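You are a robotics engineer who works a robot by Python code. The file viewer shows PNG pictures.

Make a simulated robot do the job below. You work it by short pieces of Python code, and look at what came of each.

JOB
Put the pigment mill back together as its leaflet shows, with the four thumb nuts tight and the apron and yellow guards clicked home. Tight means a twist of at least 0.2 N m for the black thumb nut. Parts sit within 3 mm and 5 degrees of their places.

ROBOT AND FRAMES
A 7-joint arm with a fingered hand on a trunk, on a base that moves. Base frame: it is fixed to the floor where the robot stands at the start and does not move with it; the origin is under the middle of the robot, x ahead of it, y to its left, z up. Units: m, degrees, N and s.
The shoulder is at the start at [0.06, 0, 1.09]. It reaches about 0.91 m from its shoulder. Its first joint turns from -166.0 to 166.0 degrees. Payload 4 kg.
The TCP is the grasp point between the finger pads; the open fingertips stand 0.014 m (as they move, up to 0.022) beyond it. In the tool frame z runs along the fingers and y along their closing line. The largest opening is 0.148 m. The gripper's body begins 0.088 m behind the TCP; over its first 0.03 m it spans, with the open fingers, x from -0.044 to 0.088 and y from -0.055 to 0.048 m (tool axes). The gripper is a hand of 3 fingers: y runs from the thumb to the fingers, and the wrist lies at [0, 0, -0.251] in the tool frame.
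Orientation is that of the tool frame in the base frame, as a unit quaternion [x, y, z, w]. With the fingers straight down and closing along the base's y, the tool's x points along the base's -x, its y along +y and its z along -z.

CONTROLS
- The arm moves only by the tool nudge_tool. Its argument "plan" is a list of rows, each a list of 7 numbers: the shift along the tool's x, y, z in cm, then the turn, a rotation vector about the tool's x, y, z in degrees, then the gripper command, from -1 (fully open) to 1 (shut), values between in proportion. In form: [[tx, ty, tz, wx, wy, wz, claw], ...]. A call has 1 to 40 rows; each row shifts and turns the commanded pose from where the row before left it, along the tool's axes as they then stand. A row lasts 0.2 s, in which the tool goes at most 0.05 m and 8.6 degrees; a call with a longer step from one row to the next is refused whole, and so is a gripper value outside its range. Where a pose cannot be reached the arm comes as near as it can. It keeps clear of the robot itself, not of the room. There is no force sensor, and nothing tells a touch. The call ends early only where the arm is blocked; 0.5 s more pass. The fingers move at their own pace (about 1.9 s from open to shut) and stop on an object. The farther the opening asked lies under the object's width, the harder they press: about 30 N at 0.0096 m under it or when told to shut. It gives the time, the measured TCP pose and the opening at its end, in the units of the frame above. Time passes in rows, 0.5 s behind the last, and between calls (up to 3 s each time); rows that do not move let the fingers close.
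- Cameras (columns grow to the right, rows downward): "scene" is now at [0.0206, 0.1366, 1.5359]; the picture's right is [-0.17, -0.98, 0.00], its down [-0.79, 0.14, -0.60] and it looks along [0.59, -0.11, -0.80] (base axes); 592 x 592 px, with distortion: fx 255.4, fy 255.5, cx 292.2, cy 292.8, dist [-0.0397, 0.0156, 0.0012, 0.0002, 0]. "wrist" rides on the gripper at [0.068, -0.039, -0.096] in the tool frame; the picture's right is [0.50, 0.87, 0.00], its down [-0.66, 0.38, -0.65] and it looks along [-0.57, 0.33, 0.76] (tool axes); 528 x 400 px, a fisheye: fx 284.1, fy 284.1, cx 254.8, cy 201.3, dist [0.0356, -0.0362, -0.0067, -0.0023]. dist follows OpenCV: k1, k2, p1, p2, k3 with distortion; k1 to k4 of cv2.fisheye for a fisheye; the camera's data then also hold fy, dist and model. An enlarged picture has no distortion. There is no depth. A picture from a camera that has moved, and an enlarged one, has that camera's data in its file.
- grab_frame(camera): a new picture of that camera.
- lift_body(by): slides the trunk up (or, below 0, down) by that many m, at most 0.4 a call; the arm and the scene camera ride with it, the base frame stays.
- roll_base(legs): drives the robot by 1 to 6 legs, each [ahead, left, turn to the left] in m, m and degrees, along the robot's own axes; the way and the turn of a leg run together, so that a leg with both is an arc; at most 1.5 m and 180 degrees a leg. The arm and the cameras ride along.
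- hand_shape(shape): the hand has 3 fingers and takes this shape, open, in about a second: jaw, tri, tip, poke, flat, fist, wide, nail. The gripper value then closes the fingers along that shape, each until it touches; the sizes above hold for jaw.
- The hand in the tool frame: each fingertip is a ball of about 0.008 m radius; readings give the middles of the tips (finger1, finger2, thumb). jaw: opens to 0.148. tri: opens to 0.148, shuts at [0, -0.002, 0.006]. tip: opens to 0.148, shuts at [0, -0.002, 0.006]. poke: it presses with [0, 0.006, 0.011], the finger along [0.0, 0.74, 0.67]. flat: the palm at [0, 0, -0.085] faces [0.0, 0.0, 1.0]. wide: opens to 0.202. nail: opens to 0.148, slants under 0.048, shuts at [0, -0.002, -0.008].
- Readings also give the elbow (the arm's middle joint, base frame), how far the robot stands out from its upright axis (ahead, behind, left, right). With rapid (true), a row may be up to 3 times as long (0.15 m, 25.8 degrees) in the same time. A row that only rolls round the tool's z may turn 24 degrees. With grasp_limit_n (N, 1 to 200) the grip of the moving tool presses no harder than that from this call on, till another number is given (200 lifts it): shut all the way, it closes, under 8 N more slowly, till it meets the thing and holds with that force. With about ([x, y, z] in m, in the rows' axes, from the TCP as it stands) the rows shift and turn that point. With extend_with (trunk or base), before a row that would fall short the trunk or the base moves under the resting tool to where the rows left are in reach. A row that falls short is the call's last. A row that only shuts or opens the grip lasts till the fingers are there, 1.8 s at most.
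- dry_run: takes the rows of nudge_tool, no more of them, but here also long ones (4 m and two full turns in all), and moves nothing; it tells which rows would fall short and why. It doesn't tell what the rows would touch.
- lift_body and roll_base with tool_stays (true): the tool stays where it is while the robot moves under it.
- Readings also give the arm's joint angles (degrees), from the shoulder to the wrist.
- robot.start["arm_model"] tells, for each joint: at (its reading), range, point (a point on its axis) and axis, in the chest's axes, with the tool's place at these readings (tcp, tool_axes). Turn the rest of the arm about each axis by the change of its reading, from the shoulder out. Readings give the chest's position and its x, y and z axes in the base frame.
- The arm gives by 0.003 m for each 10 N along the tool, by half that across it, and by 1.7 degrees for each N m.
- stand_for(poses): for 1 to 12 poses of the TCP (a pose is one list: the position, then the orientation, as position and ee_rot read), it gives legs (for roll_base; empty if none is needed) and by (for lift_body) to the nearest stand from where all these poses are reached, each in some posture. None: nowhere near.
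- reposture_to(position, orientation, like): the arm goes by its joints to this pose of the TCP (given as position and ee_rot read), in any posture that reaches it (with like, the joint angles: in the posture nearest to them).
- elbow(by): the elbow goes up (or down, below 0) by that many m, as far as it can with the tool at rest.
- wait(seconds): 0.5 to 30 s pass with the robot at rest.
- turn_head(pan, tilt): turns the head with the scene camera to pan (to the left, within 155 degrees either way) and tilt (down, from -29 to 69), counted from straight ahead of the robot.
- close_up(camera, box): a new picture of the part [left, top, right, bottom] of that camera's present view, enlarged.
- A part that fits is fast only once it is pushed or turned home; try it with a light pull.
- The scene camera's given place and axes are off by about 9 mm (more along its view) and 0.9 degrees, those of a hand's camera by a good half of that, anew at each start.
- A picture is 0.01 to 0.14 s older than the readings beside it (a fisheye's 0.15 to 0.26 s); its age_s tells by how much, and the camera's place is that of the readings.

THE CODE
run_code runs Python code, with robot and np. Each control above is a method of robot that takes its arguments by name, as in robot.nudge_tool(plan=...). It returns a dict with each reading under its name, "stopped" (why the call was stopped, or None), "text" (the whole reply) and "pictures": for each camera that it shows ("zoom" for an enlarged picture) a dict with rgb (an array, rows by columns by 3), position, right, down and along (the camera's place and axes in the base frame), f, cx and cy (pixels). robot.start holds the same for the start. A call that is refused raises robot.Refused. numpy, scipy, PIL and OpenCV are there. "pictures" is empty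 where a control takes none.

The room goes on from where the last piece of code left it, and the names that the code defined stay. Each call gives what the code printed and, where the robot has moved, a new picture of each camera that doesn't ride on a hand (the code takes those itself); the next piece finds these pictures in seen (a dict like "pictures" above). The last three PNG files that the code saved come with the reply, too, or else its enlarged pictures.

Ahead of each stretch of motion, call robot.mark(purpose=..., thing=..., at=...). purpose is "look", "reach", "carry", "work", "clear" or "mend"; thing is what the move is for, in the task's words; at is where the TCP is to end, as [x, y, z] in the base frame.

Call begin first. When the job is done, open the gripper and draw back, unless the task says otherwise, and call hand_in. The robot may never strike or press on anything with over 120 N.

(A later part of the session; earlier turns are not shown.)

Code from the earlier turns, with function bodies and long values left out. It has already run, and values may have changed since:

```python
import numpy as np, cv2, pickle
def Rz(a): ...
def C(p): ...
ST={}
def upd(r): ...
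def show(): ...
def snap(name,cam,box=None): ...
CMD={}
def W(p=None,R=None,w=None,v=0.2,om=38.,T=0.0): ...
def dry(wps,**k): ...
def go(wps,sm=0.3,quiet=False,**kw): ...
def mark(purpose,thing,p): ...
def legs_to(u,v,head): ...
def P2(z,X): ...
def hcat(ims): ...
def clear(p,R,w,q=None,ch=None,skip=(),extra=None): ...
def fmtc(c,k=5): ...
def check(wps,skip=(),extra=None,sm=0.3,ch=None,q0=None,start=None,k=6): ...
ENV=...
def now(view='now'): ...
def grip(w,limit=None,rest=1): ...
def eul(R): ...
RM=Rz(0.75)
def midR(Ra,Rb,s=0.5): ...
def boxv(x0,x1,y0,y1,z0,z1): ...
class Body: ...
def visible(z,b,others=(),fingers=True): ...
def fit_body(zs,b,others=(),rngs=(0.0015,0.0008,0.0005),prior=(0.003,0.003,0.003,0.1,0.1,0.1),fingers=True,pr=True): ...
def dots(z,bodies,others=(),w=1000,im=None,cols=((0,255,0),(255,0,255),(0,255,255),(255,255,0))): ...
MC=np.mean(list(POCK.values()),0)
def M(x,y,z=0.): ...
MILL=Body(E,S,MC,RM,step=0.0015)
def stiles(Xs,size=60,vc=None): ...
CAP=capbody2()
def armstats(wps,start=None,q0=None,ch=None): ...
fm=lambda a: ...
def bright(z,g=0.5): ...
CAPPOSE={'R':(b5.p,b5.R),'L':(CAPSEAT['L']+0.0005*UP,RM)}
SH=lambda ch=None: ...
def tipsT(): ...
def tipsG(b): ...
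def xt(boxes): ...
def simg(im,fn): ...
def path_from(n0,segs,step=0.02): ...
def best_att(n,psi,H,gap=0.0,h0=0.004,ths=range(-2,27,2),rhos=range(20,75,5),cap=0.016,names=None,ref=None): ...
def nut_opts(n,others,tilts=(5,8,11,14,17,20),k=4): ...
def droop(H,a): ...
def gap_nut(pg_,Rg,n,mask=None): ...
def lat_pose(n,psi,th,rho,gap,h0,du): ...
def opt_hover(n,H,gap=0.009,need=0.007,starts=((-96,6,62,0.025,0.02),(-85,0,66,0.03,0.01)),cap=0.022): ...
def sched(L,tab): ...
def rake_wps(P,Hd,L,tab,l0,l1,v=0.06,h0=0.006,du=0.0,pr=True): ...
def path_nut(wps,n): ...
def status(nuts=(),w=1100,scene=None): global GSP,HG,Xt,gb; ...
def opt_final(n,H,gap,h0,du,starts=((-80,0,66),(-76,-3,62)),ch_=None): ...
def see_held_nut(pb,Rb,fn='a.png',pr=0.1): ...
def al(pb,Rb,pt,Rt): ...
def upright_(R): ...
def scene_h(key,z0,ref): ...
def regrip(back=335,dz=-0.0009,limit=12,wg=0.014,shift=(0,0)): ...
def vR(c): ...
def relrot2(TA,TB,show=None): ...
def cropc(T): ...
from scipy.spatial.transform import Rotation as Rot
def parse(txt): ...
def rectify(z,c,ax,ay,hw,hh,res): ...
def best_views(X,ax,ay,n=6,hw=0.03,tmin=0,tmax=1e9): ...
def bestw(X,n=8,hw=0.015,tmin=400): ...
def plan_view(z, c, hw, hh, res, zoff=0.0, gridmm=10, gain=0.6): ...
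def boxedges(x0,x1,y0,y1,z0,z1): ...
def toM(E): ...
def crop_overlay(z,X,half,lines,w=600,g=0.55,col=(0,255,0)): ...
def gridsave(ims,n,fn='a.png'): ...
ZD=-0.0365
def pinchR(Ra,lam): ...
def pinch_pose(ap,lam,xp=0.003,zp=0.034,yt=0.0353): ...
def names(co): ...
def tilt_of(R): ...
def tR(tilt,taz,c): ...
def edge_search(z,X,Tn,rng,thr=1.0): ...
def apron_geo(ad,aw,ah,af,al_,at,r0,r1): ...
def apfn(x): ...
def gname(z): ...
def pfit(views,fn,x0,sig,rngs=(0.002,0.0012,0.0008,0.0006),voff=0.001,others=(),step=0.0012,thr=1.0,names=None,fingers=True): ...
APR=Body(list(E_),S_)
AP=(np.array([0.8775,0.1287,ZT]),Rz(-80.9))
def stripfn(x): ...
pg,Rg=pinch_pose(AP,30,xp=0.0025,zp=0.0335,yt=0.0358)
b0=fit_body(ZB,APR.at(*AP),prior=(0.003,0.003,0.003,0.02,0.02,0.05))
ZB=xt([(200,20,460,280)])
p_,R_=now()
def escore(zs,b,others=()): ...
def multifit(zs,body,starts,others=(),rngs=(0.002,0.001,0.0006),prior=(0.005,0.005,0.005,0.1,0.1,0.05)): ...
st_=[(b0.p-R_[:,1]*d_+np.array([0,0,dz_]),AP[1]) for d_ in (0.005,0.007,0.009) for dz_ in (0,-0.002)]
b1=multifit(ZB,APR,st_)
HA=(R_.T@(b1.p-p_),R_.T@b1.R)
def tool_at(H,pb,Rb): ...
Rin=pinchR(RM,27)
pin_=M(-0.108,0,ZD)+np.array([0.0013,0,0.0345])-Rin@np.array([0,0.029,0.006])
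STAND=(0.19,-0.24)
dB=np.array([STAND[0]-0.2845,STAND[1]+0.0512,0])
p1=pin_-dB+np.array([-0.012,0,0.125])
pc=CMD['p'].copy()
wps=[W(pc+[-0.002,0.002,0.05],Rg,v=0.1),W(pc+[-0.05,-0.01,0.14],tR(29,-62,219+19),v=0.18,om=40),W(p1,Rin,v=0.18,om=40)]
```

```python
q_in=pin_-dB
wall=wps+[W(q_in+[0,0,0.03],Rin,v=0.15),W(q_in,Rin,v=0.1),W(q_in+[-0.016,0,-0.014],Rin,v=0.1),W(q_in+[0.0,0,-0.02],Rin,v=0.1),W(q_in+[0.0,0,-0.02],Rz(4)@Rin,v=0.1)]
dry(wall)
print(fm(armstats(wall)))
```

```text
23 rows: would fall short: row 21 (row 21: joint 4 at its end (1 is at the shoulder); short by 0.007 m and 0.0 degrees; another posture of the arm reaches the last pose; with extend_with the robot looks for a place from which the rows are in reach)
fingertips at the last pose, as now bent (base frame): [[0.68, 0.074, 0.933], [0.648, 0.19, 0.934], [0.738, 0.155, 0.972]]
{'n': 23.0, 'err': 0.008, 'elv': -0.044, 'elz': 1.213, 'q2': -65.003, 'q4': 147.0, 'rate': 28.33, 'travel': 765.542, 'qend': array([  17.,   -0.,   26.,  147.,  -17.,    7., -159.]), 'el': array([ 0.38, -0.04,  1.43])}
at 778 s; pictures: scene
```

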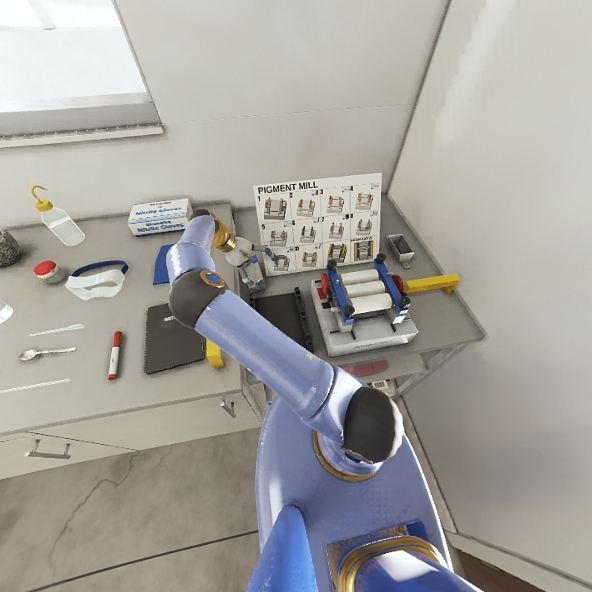

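```python
for su in (0.15,0.12):
    STAND=(su,-0.24)
    dB=np.array([STAND[0]-0.2843,STAND[1]+0.0509,0])
    p1=pin_-dB+np.array([-0.012,0,0.125]); q_in=pin_-dB
    wps=[W(pc+[-0.002,0.002,0.05],Rg,v=0.1),W(pc+[-0.04,-0.012,0.14],tR(29,-62,219+19),v=0.18,om=40),W(p1,Rin,v=0.18,om=40)]
    wall=wps+[W(q_in+[0,0,0.03],Rin,v=0.15),W(q_in,Rin,v=0.1),W(q_in+[-0.016,0,-0.014],Rin,v=0.1),W(q_in+[0.0,0,-0.02],Rin,v=0.1),W(q_in+[0.0,0,-0.02],Rz(4)@Rin,v=0.1)]
    print(su,p1, fm(armstats(wps))); print(fm(armstats(wall)))
    dry(wall)
```

```text
0.15 [ 0.7266 -0.0014  1.0983] {'n': 15.0, 'err': 0.0, 'elv': -0.209, 'elz': 1.213, 'q2': -65.003, 'q4': 127.404, 'rate': 19.949, 'travel': 414.614, 'qend': array([  92.,   31.,  122.,  127.,  -49.,   54., -127.]), 'el': array([ 0.37, -0.21,  1.39])}
{'n': 22.0, 'err': 0.0, 'elv': -0.2, 'elz': 1.213, 'q2': -65.003, 'q4': 140.786, 'rate': 19.047, 'travel': 601.351, 'qend': array([  60.,   17.,   74.,  140.,  -69.,   20., -113.]), 'el': array([ 0.43, -0.13,  1.41])}
22 rows: every row is in reach
fingertips at the last pose, as now bent (base frame): [[0.719, 0.083, 0.933], [0.686, 0.198, 0.934], [0.777, 0.163, 0.972]]
0.12 [ 0.7566 -0.0014  1.0983] {'n': 15.0, 'err': 0.0, 'elv': -0.164, 'elz': 1.213, 'q2': -65.003, 'q4': 122.622, 'rate': 13.873, 'travel': 365.416, 'qend': array([  92.,   22.,  115.,  123.,  -41.,   47., -137.]), 'el': array([ 0.37, -0.16,  1.41])}
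{'n': 22.0, 'err': 0.0, 'elv': -0.156, 'elz': 1.213, 'q2': -65.003, 'q4': 135.305, 'rate': 15.527, 'travel': 556.947, 'qend': array([  47.,   17.,   59.,  134.,  -62.,   19., -120.]), 'el': array([ 0.45, -0.11,  1.41])}
22 rows: every row is in reach
fingertips at the last pose, as now bent (base frame): [[0.749, 0.088, 0.933], [0.716, 0.204, 0.934], [0.807, 0.169, 0.972]]
at 781 s; pictures: scene
```

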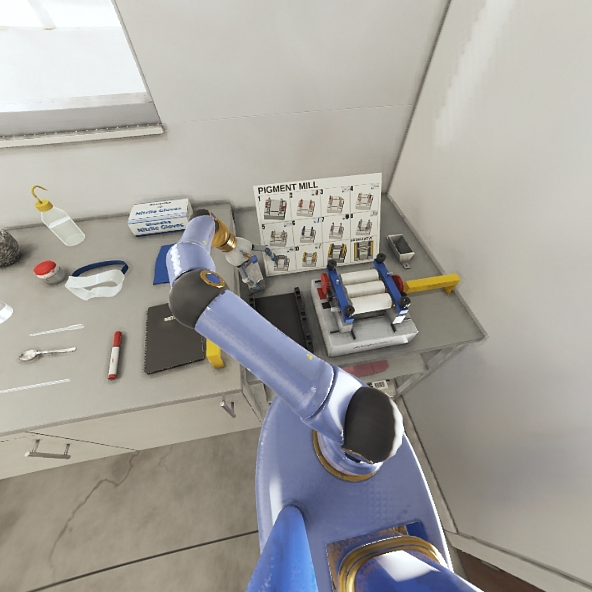

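```python
STAND=(0.14,-0.235)
dB=np.array([STAND[0]-0.2843,STAND[1]+0.0509,0])
p1=pin_-dB+np.array([-0.012,0,0.125])
wps=[W(pc+[-0.002,0.002,0.05],Rg,v=0.1),W(pc+[-0.04,-0.012,0.14],tR(29,-62,219+19),v=0.18,om=40),W(p1,Rin,v=0.18,om=40),W(T=0.2)]
mark('carry','apron',pin_)
go(wps)
def see_apron(H,fn='a.png',starts=None,others=(),box=(200,20,460,280)):
    global ZB
    ZB=xt([box]); snap('now','wrist'); p_,R_=now()
    pb=p_+R_@H[0]; Rb=R_@H[1]
    piv=p_+R_@np.array([0,0.029,0.006])
    st_=[]
    for a_ in (starts or (0,-4,4)):
        Rr=Rot.from_rotvec(np.radians(a_)*Rb[:,1]).as_matrix(); st_.append((piv+Rr@(pb-piv),Rr@Rb))
    b=multifit(ZB,APR,st_,others)
    H2=(R_.T@(b.p-p_),R_.T@b.R)
    print('apron',b.p,eul(b.R),'H',H2[0],eul(H2[1])); print('tips in apron frame',(p_+tipsT()@R_.T-b.p)@b.R)
    simg(dots(bright(ZB[0]),[b],w=1000),fn)
    return H2,b
HA,b1=see_apron(HA)
```

```text
err mm [ 0.0993  1.7822 -2.5183] deg [ 0.4293 -0.4403  0.0531]
t 784.5 stopped None p [ 0.7367 -0.0047  1.0958] z [ 0.4608  0.013  -0.8874] y [-0.8874 -0.0091 -0.4609] w 0.1155 jaw
  q [93.1, 28.8, 120.3, 126.7, -47.9, 50.8, -130.0] elbow [ 0.3661 -0.1974  1.397 ] tips [[0.0609, 0.0295, 0.0063], [-0.0593, 0.028, 0.0056], [-0.0007, -0.0575, 0.0071]]
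scores [0.8 0.8 0.8]
apron [ 0.7162 -0.0062  1.045 ] [ 0.27 -2.6   0.18] H [0.001  0.0441 0.0362] [179.67 -24.96 -89.37]
tips in apron frame [[ 0.0012 -0.0599  0.0332]
 [ 0.001   0.0603  0.0346]
 [ 0.0798  0.0024  0.0693]]
at 785 s; pictures: scene, a.png
```

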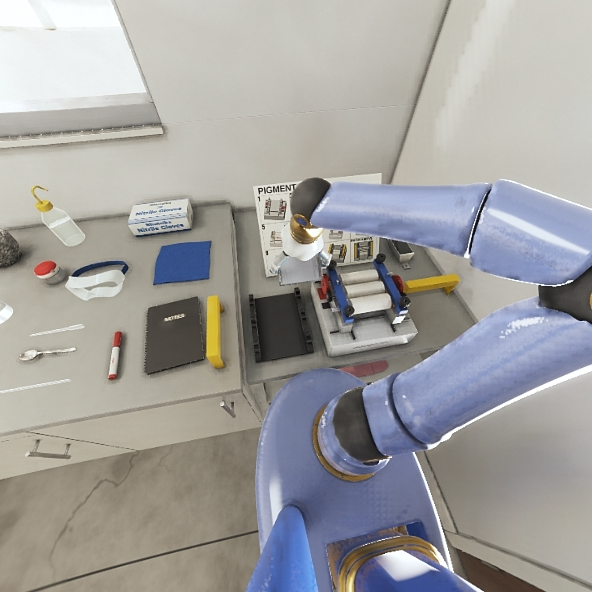

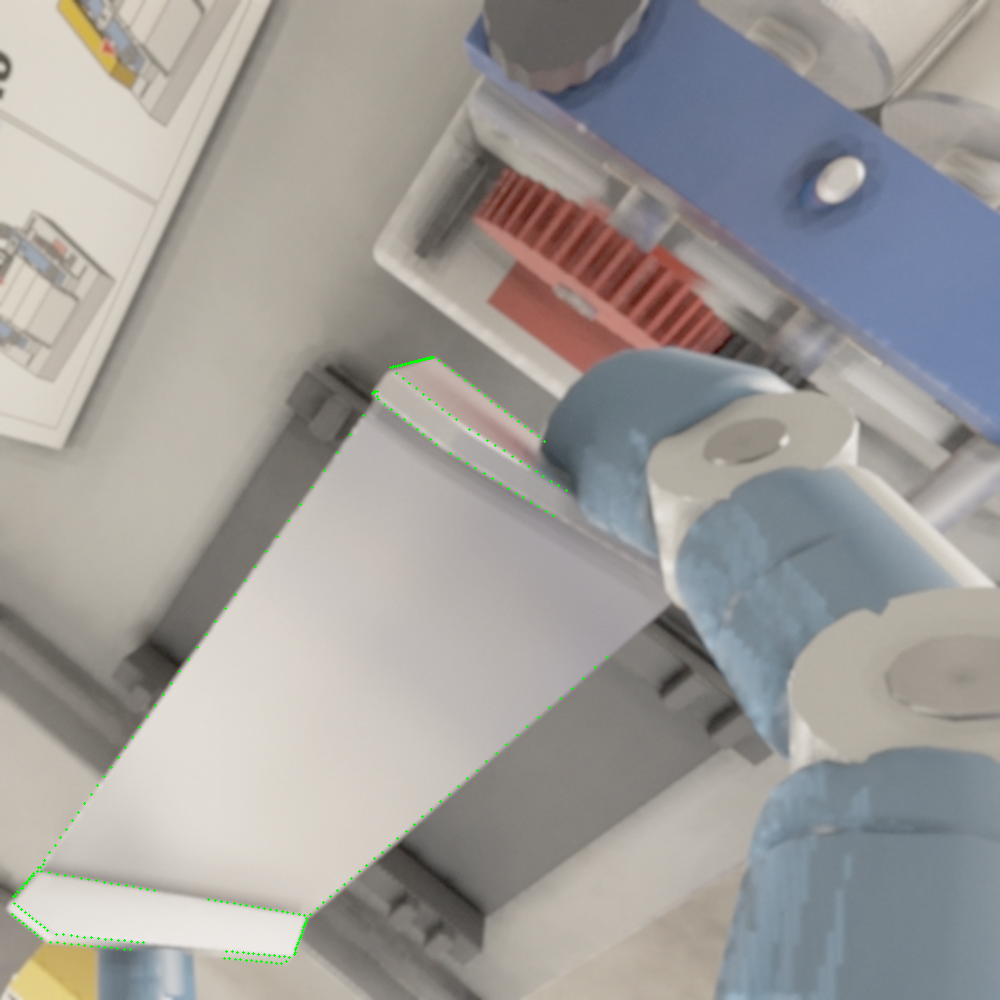

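```python
ZGL=xt([(290,30,370,110)])
lg=legs_to(*STAND,0); print(lg)
r=upd(robot.roll_base(legs=lg)); show(); print(ST['stopped'], ST['robot x, y, heading'], SH())
snap('now','wrist'); CMD['p'],CMD['R']=now(); print(CMD['p'],eul(CMD['R']))
HA,b1=see_apron(HA)
```

```text
[[-0.14549781412749538, -0.18284915082705683, -0.1999999999999993]]
t 789.5 stopped None p [ 0.5917 -0.1892  1.0966] z [ 0.4606  0.0096 -0.8875] y [-0.8875 -0.007  -0.4607] w 0.1155 jaw
  q [93.1, 28.8, 120.2, 126.6, -47.9, 50.8, -130.1] elbow [ 0.2217 -0.3813  1.3943] tips [[0.0609, 0.0295, 0.0063], [-0.0593, 0.028, 0.0056], [-0.0007, -0.0575, 0.0071]]
None [0.1814, -0.2039, 11.3] [ 0.1992 -0.2326  1.0892]
[ 0.5925 -0.1889  1.0972] [-152.5     0.35  -89.41]
scores [0.75 0.75 0.62]
apron [ 0.5703 -0.1892  1.0444] [ 0.41 -2.53 -0.04] H [0.0013 0.0438 0.0368] [179.78 -24.82 -89.36]
tips in apron frame [[ 0.0008 -0.0595  0.0338]
 [ 0.0007  0.0607  0.0349]
 [ 0.0795  0.0029  0.0695]]
at 790 s; pictures: scene, a.png
```

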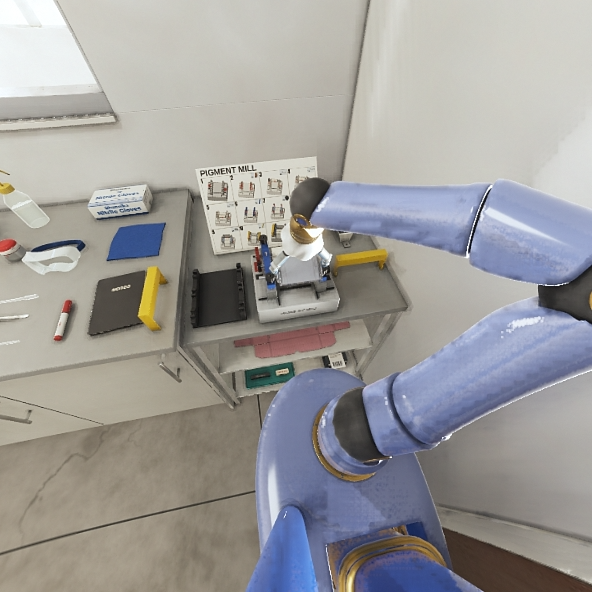

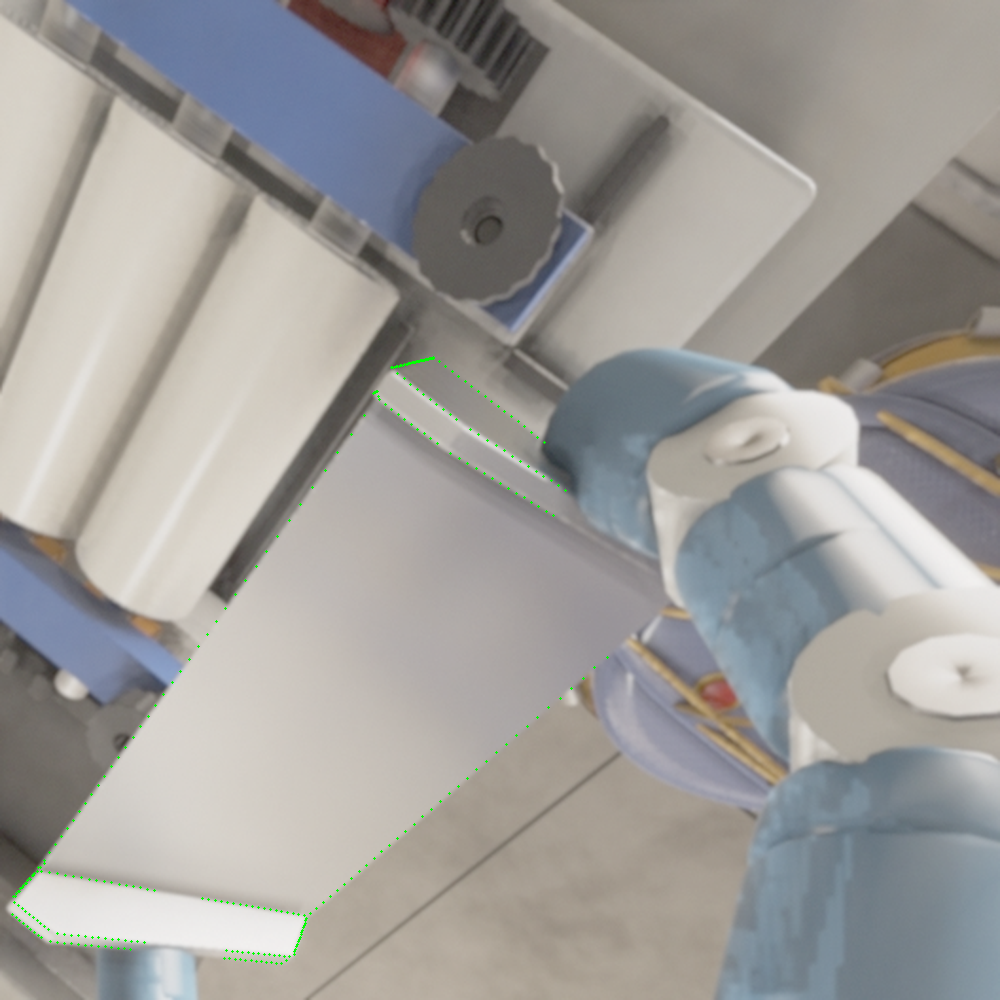

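```python
print(np.round(np.array(MILL.E)*1000,1).reshape(len(MILL.E),-1)[:48].tolist())
print(MILL.p,eul(MILL.R), CAPPOSE, np.round(np.array(CAP.E)[:12]*1000,1).reshape(12,-1).tolist())
for k in ['mill','railL','capL','nutL3','pinL','rol_front0','rol_front1','rol_front2','rol_mid0','rol_rear0']: print(k,(ENV[k]['c']-MC)@RM,ENV[k]['h'])
```

```text
[[-94.8, 61.2, 0.0, 94.8, 61.2, 0.0], [94.8, 61.2, 0.0, 94.8, 89.2, 0.0], [94.8, 89.2, 0.0, -94.8, 89.2, 0.0], [-94.8, 89.2, 0.0, -94.8, 61.2, 0.0], [-60.7, 66.8, 0.0, -29.7, 66.8, 0.0], [-29.7, 66.8, 0.0, -29.7, 83.6, 0.0], [-29.7, 83.6, 0.0, -60.7, 83.6, 0.0], [-60.7, 83.6, 0.0, -60.7, 66.8, 0.0], [-15.5, 66.8, 0.0, 15.5, 66.8, 0.0], [15.5, 66.8, 0.0, 15.5, 83.6, 0.0], [15.5, 83.6, 0.0, -15.5, 83.6, 0.0], [-15.5, 83.6, 0.0, -15.5, 66.8, 0.0], [29.7, 66.8, 0.0, 60.7, 66.8, 0.0], [60.7, 66.8, 0.0, 60.7, 83.6, 0.0], [60.7, 83.6, 0.0, 29.7, 83.6, 0.0], [29.7, 83.6, 0.0, 29.7, 66.8, 0.0], [-94.8, -89.2, 0.0, 94.8, -89.2, 0.0], [94.8, -89.2, 0.0, 94.8, -61.2, 0.0], [94.8, -61.2, 0.0, -94.8, -61.2, 0.0], [-94.8, -61.2, 0.0, -94.8, -89.2, 0.0], [-60.7, -83.6, 0.0, -29.7, -83.6, 0.0], [-29.7, -83.6, 0.0, -29.7, -66.8, 0.0], [-29.7, -66.8, 0.0, -60.7, -66.8, 0.0], [-60.7, -66.8, 0.0, -60.7, -83.6, 0.0], [-15.5, -83.6, 0.0, 15.5, -83.6, 0.0], [15.5, -83.6, 0.0, 15.5, -66.8, 0.0], [15.5, -66.8, 0.0, -15.5, -66.8, 0.0], [-15.5, -66.8, 0.0, -15.5, -83.6, 0.0], [29.7, -83.6, 0.0, 60.7, -83.6, 0.0], [60.7, -83.6, 0.0, 60.7, -66.8, 0.0], [60.7, -66.8, 0.0, 29.7, -66.8, 0.0], [29.7, -66.8, 0.0, 29.7, -83.6, 0.0], [22.5, 93.2, -36.4, 67.0, 93.2, -36.4], [67.0, 93.2, -36.4, 67.0, 117.0, -36.4], [67.0, 117.0, -36.4, 22.5, 117.0, -36.4], [22.5, 117.0, -36.4, 22.5, 93.2, -36.4], [-11.2, 93.2, -36.4, 11.2, 93.2, -36.4], [11.2, 93.2, -36.4, 11.2, 117.0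, -36.4], [11.2, 117.0, -36.4, -11.2, 117.0, -36.4], [-11.2, 117.0, -36.4, -11.2, 93.2, -36.4], [-22.1, -117.0, -36.5, 22.1, -117.0, -36.5], [22.1, -117.0, -36.5, 22.1, -93.0, -36.5], [22.1, -93.0, -36.5, -22.1, -93.0, -36.5], [-22.1, -93.0, -36.5, -22.1, -117.0, -36.5], [-56.3, -117.0, -36.5, -34.1, -117.0, -36.5], [-34.1, -117.0, -36.5, -34.1, -93.0, -36.5], [-34.1, -93.0, -36.5, -56.3, -93.0, -36.5], [-56.3, -93.0, -36.5, -56.3, -117.0, -36.5]]
Traceback (most recent call last):
  File "code486", line 2, in <module>
    print(MILL.p,eul(MILL.R), CAPPOSE, np.round(np.array(CAP.E)[:12]*1000,1).reshape(12,-1).tolist())
                                                ~~~~~~~~^^^^^^^
ValueError: setting an array element with a sequence. The requested array has an inhomogeneous shape after 1 dimensions. The detected shape was (15,) + inhomogeneous part.
at 790 s; pictures: none, as the robot has not moved
```

```python
print(MILL.p,eul(MILL.R), {k:((v[0]-MC)@RM,eul(RM.T@v[1])) for k,v in CAPPOSE.items()})
for e in CAP.E: print(np.round(np.array(e)[:2]*1000,1).tolist(),len(e))
for k in ['mill','railL','capL','nutL3','pinL','rol_front0','rol_front1','rol_front2','rol_mid0','rol_rear0']: print(k,(ENV[k]['c']-MC)@RM,ENV[k]['h'])
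print(MILL.S[0].shape)
```

```text
[ 0.6878 -0.1894  0.9568] [0.   0.   0.75] {'R': (array([-0.0002, -0.075 ,  0.0157]), array([-0.12, -0.02, -0.08])), 'L': (array([0.    , 0.0751, 0.0155]), array([0., 0., 0.]))}
[[-94.4, -10.8, 0.0], [94.4, -10.8, 0.0]] 2
[[94.4, -10.8, 0.0], [94.4, 10.8, 0.0]] 2
[[94.4, 10.8, 0.0], [-94.4, 10.8, 0.0]] 2
[[-94.4, 10.8, 0.0], [-94.4, -10.8, 0.0]] 2
[[-94.4, -10.8, 16.0], [94.4, -10.8, 16.0]] 2
[[94.4, -10.8, 16.0], [94.4, 10.8, 16.0]] 2
[[94.4, 10.8, 16.0], [-94.4, 10.8, 16.0]] 2
[[-94.4, 10.8, 16.0], [-94.4, -10.8, 16.0]] 2
[[-94.4, -10.8, 0.0], [-94.4, -10.8, 16.0]] 2
[[-94.4, 10.8, 0.0], [-94.4, 10.8, 16.0]] 2
[[94.4, -10.8, 0.0], [94.4, -10.8, 16.0]] 2
[[94.4, 10.8, 0.0], [94.4, 10.8, 16.0]] 2
[[-76.1, 0.0, 16.0], [-76.2, 1.0, 16.0]] 25
[[83.9, 0.0, 16.0], [83.8, 1.0, 16.0]] 25
[[25.6, 0.0, 29.8], [25.6, 0.5, 29.8]] 37
mill [-0.0123  0.0006 -0.0717] [0.1205 0.124  0.0352]
railL [ 0.0011  0.0751 -0.0183] [0.095  0.0142 0.0184]
capL [0.     0.0751 0.023 ] [0.0944 0.0108 0.008 ]
nutL3 [-0.08    0.0751  0.0435] [0.013  0.0125 0.013 ]
pinL [0.0226 0.0751 0.038 ] [0.003 0.003 0.008]
rol_front0 [-0.0452  0.      0.0089] [0.0218 0.0545 0.0218]
rol_front1 [-0.0452  0.      0.0089] [0.0068 0.108  0.0068]
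rol_front2 [-0.0452 -0.1013  0.0089] [0.0163 0.0042 0.0163]
rol_mid0 [0.     0.     0.0089] [0.0218 0.0545 0.0218]
rol_rear0 [ 0.0452 -0.      0.0089] [0.0218 0.0545 0.0218]
(12, 4)
at 790 s; pictures: none, as the robot has not moved
```

```python
def cyl_pts(c,r,h0,h1,ax,n=16):
    t=np.linspace(0,2*np.pi,n,endpoint=False); P=[]
    for h in (h0,h1):
        for a_ in t:
            q=np.array(c,float); i,j=[k for k in range(3) if k!=ax]; q[i]+=r*np.cos(a_); q[j]+=r*np.sin(a_); q[ax]=h; P.append(q)
    return np.array(P)
def mill_geo(strips=True,gstr=None):
    E=[];S=[]
    for s in (1,-1):
        y0,y1=sorted((s*0.0612,s*0.0892)); E+=boxedges(-0.0948,0.0948,y0,y1,ZD,0); S.append(boxv(-0.0948,0.0948,y0,y1,ZD,0))
        y0,y1=sorted((s*0.0643,s*0.0859)); E+=boxedges(-0.0944,0.0944,y0,y1,0.0156,0.0316); S.append(boxv(-0.0944,0.0944,y0,y1,0.0156,0.0316))
        S.append(boxv(-0.061,0.061,*sorted((s*0.067,s*0.0835)),0,0.0156))
        for x_ in (-0.08,0.08): S.append(cyl_pts((x_,s*0.075,0),0.0128,0.0316,0.057,2))
        S.append(cyl_pts((0.0226,s*0.075,0),0.0035,0.0316,0.046,2,8))
        if strips:
            y0,y1=sorted((s*0.056,s*0.0604)); E+=boxedges(-0.1205,-0.0956,y0,y1,ZD,ZD+0.0076); S.append(boxv(-0.1205,-0.0956,y0,y1,ZD,ZD+0.0076))
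    for x_ in (-0.0452,0,0.0452):
        S.append(cyl_pts((x_,0,0.0089),0.0222,-0.055,0.055,1)); S.append(cyl_pts((x_,0,0.0089),0.007,-0.108,0.108,1,8))
    for x_,y_,r_ in [(0.0452,0.101,0.034),(0,0.101,0.017),(0,-0.101,0.034),(-0.0452,-0.101,0.017)]:
        S.append(cyl_pts((x_,0,0.0089),r_,y_-0.005,y_+0.005,1))
    S.append(boxv(-0.131,0.1046,-0.1245,0.1245,-0.1066,ZD-0.0002))
    E+=[e for e in MILL.E[32:]]
    return E,S
E_,S_=mill_geo(); MILL2=Body(E_,S_,MC.copy(),RM.copy())
ZM=xt([(215,20,415,160),(120,130,280,290)])
bm=fit_body(ZM,MILL2,others=[b1],rngs=(0.003,0.0015,0.0008,0.0005),prior=(0.003,0.003,0.003,0.004,0.004,0.01))
print(bm.p-MC,eul(bm.R))
simg(hcat([dots(bright(z_),[bm],others=[b1],w=950) for z_ in ZM]),'a.png')
SM9=stiles([M(-0.1,0.06,-0.02),M(-0.1,-0.06,-0.02)],size=44)
bs=fit_body(SM9,MILL2,others=[b1],rngs=(0.003,0.0015,0.0008,0.0005),prior=(0.003,0.003,0.003,0.004,0.004,0.01))
simg(hcat([dots(bright(z_),[bs],others=[b1],w=950) for z_ in SM9]),'b.png')
```

```text
fit: n [533, 56] moved mm [0.22 1.08 0.15] deg [-0.11 -0.21 -0.3 ] sd [0.06 0.05 0.1 ] [0.05 0.08 0.04] cost 0.35
[0.0002 0.0011 0.0001] [-0.11 -0.21  0.45]
fit: n [445, 346] moved mm [0.02 0.21 0.42] deg [ 0.1  -0.19 -0.08] sd [0.1  0.04 0.15] [0.03 0.05 0.02] cost 0.38
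at 795 s; pictures: a.png, b.png
```

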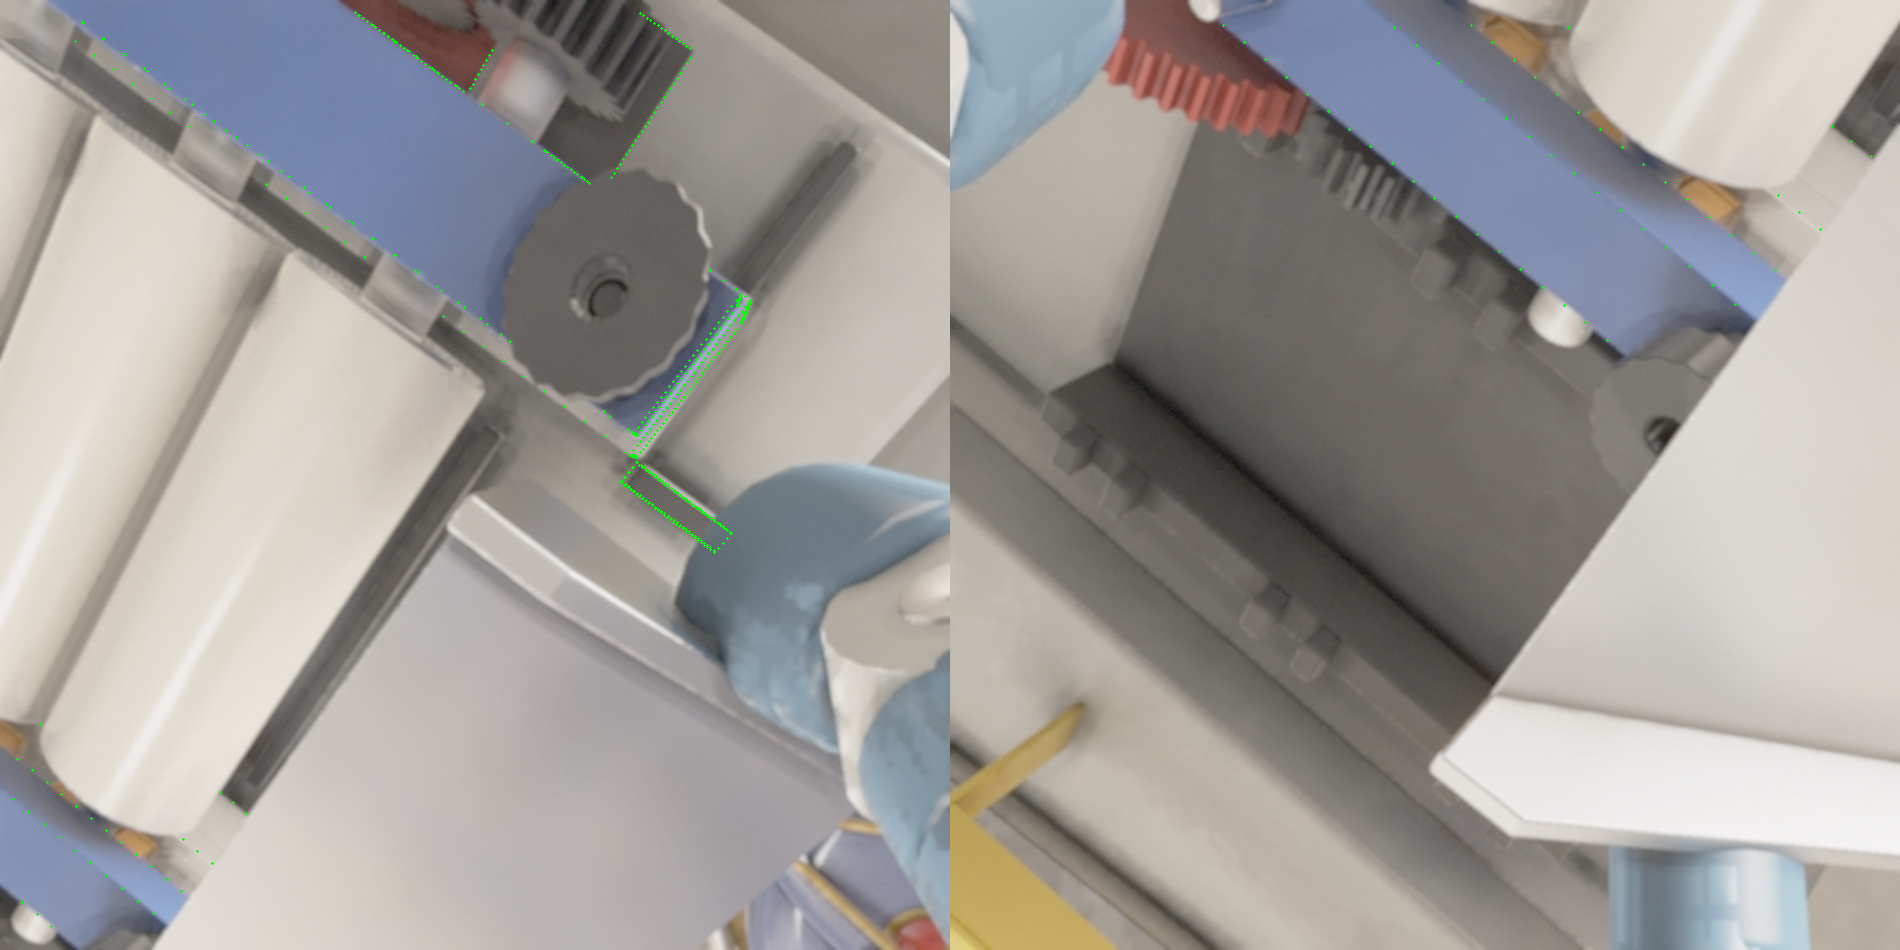

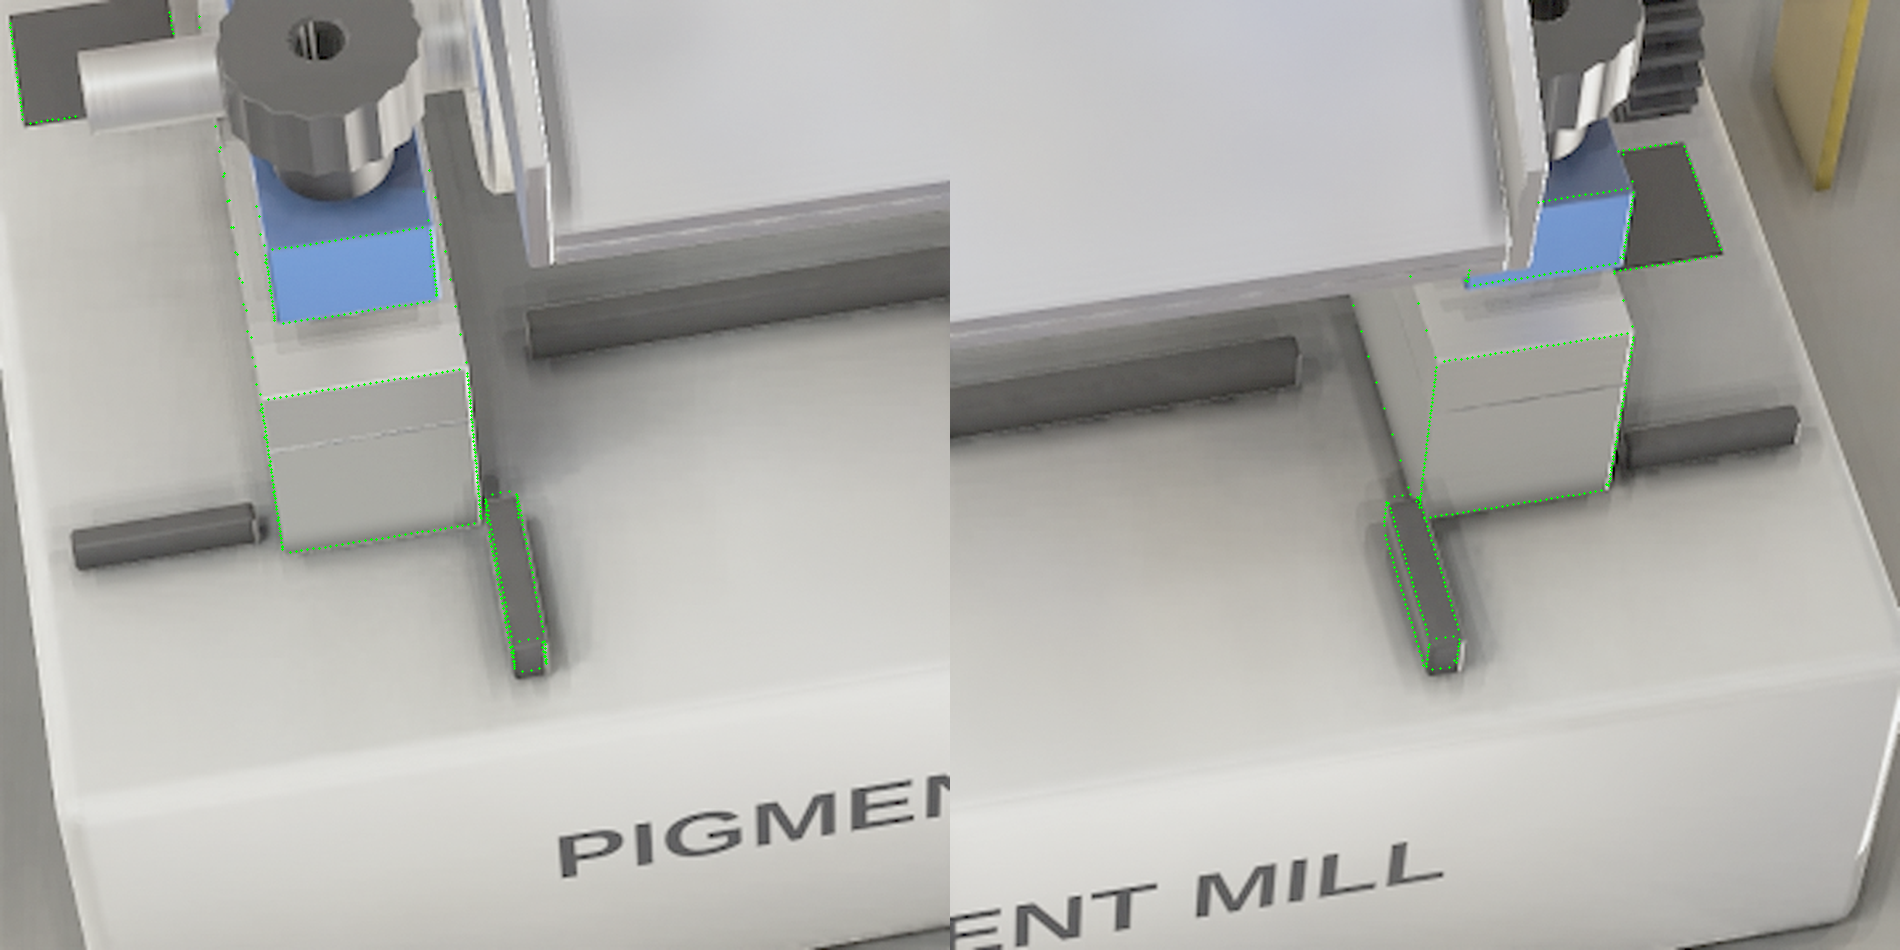

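```python
snap('now','wrist'); p_,R_=now()
# the hand, levelled so that the apron is square to the mill in roll and yaw
Rb=R_@HA[1]; e_=eul(bm.R.T@Rb); print('apron rel mill',e_)
PIV=np.array([0.0008,0.0288,0.006])      # pinch axis in the tool frame
piv_ap=HA[1].T@(PIV-HA[0]); print('pivot in apron',piv_ap)
def apron_tool(x,y,z,lean,H,mill=None,pitch=None):
    mp,mR=(MC,RM) if mill is None else (mill.p,mill.R)
    # tool orientation for a level apron, then leaned about the pinch axis
    R0=mR@H[1].T; l0=np.degrees(np.arctan2((mR.T@R0)[0,2],-(mR.T@R0)[2,2]))
    R=Rot.from_rotvec(-np.radians(lean-l0)*mR[:,1]).as_matrix()@R0
    pv=H[1].T@(PIV-H[0])
    return mp+mR@(np.array([x,y,z])+pv)-R@PIV,R
ph,Rh=apron_tool(-0.1095,0,ZD+0.0145,37,HA,bm)
print(ph,eul(Rh),tilt_of(Rh))
ERR=np.array([0.0003,0.0015,-0.002]); ER=Rot.from_rotvec(np.radians([0.4,-0.35,0.05])).as_matrix()
wps=[W(ph-ERR+[-0.006,0,0.05],midR(CMD['R'],ER.T@Rh,0.7),v=0.12),W(ph-ERR,ER.T@Rh,v=0.06),W(T=0.3)]
print(check(wps,skip=('apronH','apronL')))
dry(wps)
```

```text
apron rel mill [ 0.52 -2.32 -0.5 ]
pivot in apron [0.0007 0.0006 0.0343]
[ 0.5985 -0.1874  0.991 ] [-142.79   -0.28  -89.  ] (np.float64(37.20716319107725), np.float64(0.6315800089984233))
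10 rows; ik err 0.0 mm q end [105.   4. 116. 144. -83.  10. -91.] | capL 11(f2@9), capR 12(f1@9), railL 14(f2@9), railR 15(f1@9), nutL3 18(f2@6), nutR3 20(f1@6)
[104.7658   4.4169 116.3317 144.0884 -83.2017  10.1271 -91.1271]
10 rows: every row is in reach
fingertips at the last pose, as now bent (base frame): [[0.618, -0.13, 0.971], [0.593, -0.012, 0.97], [0.673, -0.054, 1.021]]
at 798 s; pictures: scene
```

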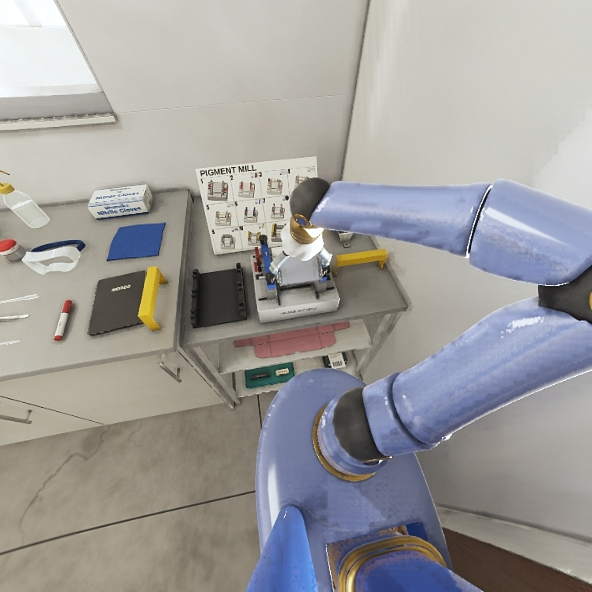

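```python
pd=ph-ERR+[0,0,-0.0145]
for lean in (37,33):
    ph2,Rh2=apron_tool(-0.1095,0,ZD+0.0145,lean,HA,bm); pd=ph2-ERR+[0,0,-0.0145]
    wall=[W(ph2-ERR+[-0.006,0,0.05],midR(CMD['R'],ER.T@Rh2,0.7),v=0.12),W(ph2-ERR,ER.T@Rh2,v=0.06),W(pd,v=0.05),W(pd+[-0.011,0,-0.007],v=0.05),W(pd+[0.003,0,-0.007],v=0.05),W(pd+[0.003,0,-0.017],v=0.05)]
    print(lean,fm(armstats(wall)))
    dry(wall)
    print(fmtc(clear(pd+ERR,Rh2,0.099,skip=('apronH','apronL'))))
```

```text
37 {'n': 14.0, 'err': 0.0, 'elv': -0.381, 'elz': 1.393, 'q2': -5.162, 'q4': 146.627, 'rate': 19.256, 'travel': 394.614, 'qend': array([ 131.,   -5.,  140.,  146., -156.,    6.,  -16.]), 'el': array([ 0.26, -0.2 ,  1.42])}
14 rows: every row is in reach
fingertips at the last pose, as now bent (base frame): [[0.62, -0.129, 0.939], [0.595, -0.012, 0.939], [0.676, -0.054, 0.99]]
railL 9(f2), rol_front0 11(th), railR 12(f1), capL 16(f2), capR 19(f1)
33 {'n': 14.0, 'err': 0.0, 'elv': -0.381, 'elz': 1.393, 'q2': 3.814, 'q4': 143.31, 'rate': 16.778, 'travel': 283.996, 'qend': array([ 53.,  11.,  66., 142., -90.,  15., -87.]), 'el': array([ 0.27, -0.27,  1.42])}
14 rows: every row is in reach
fingertips at the last pose, as now bent (base frame): [[0.62, -0.129, 0.939], [0.595, -0.012, 0.938], [0.679, -0.053, 0.985]]
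rol_front0 7(th), railL 9(f2), railR 12(f1), capL 16(f2), capR 18(f1)
at 800 s; pictures: scene
```

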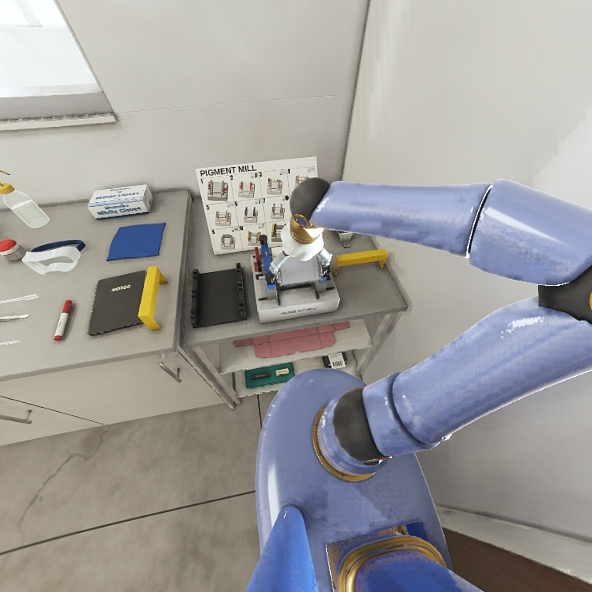

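```python
LEAN=34
ph,Rh=apron_tool(-0.1095,0,ZD+0.0145,LEAN,HA,bm)
wps=[W(ph-ERR+[-0.006,0,0.05],midR(CMD['R'],ER.T@Rh,0.8),v=0.12),W(ph-ERR,ER.T@Rh,v=0.06),W(T=0.4)]
mark('carry','apron',ph+[0,0,-0.0145])
go(wps)
def apron_vs_mill(H,starts=(0,-4,4,8),fn='a.png'):
    H2,b=see_apron(H,fn='c.png',starts=starts)
    ZM=xt([(215,20,415,160),(120,130,280,290)])
    bm=fit_body(ZM,MILL2,others=[b],rngs=(0.003,0.0015,0.0008,0.0005),prior=(0.003,0.003,0.003,0.004,0.004,0.01))
    print('WRIST apron in mill',np.round((b.p-bm.p)@bm.R*1000+[0,0,36.5],1),eul(bm.R.T@b.R))
    SM=stiles([M(-0.115,0.055,-0.015),M(-0.115,-0.055,-0.015)],size=40)
    bs=fit_body(SM,MILL2,others=[b],rngs=(0.002,0.001,0.0006),prior=(0.003,0.003,0.003,0.004,0.004,0.01))
    ba=fit_body(SM,b,others=[bs],rngs=(0.002,0.001,0.0006),prior=(0.002,0.002,0.002,0.02,0.02,0.02))
    print('SCENE apron in mill',np.round((ba.p-bs.p)@bs.R*1000+[0,0,36.5],1),eul(bs.R.T@ba.R))
    simg(hcat([dots(bright(z_,0.8),[bs,ba],w=950) for z_ in SM]),'b.png')
    simg(hcat([dots(bright(z_),[bm,b],w=950) for z_ in ZM]),fn)
    return H2,b,bm,ba,bs,SM
HA,b1,bm,ba,bs,SM=apron_vs_mill(HA)
```

```text
err mm [-0.4948 -0.0422 -1.1822] deg [ 0.3536  0.2388 -0.0039]
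t 802.5 stopped None p [ 0.5989 -0.1889  0.9908] z [ 0.5536  0.0051 -0.8327] y [-0.8326 -0.0168 -0.5536] w 0.1155 jaw
  q [88.2, 5.2, 99.7, 141.7, -61.7, 11.9, -113.0] elbow [ 0.2375 -0.2552  1.4257] tips [[0.0609, 0.0295, 0.0063], [-0.0593, 0.028, 0.0056], [-0.0007, -0.0575, 0.0071]]
scores [0.79 0.79 0.54 0.51]
apron [ 0.5832 -0.1897  0.9361] [-0.49 -7.95  0.21] H [0.0009 0.0446 0.0362] [179.69 -25.7  -89.35]
tips in apron frame [[ 0.0012 -0.06    0.0335]
 [ 0.001   0.0602  0.0348]
 [ 0.0793  0.0024  0.0705]]
fit: n [270, 86] moved mm [ 1.07  0.65 -0.36] deg [ 0.26 -0.55 -0.28] sd [0.03 0.04 0.11] [0.06 0.04 0.02] cost 0.42
WRIST apron in mill [-105.9   -0.2   17.2] [-0.75 -7.4  -0.23]
fit: n [347, 188] moved mm [ 0.5   0.22 -1.19] deg [0.12 0.5  0.07] sd [0.14 0.06 0.21] [0.04 0.05 0.03] cost 0.39
fit: n [203, 127] moved mm [-1.51 -0.39 -0.11] deg [0.19 0.61 0.35] sd [0.18 0.06 0.29] [0.08 0.47 0.07] cost 0.28
SCENE apron in mill [-106.4    0.6   16. ] [-0.42 -7.83 -0.28]
at 807 s; pictures: scene, c.png, b.png, a.png
```

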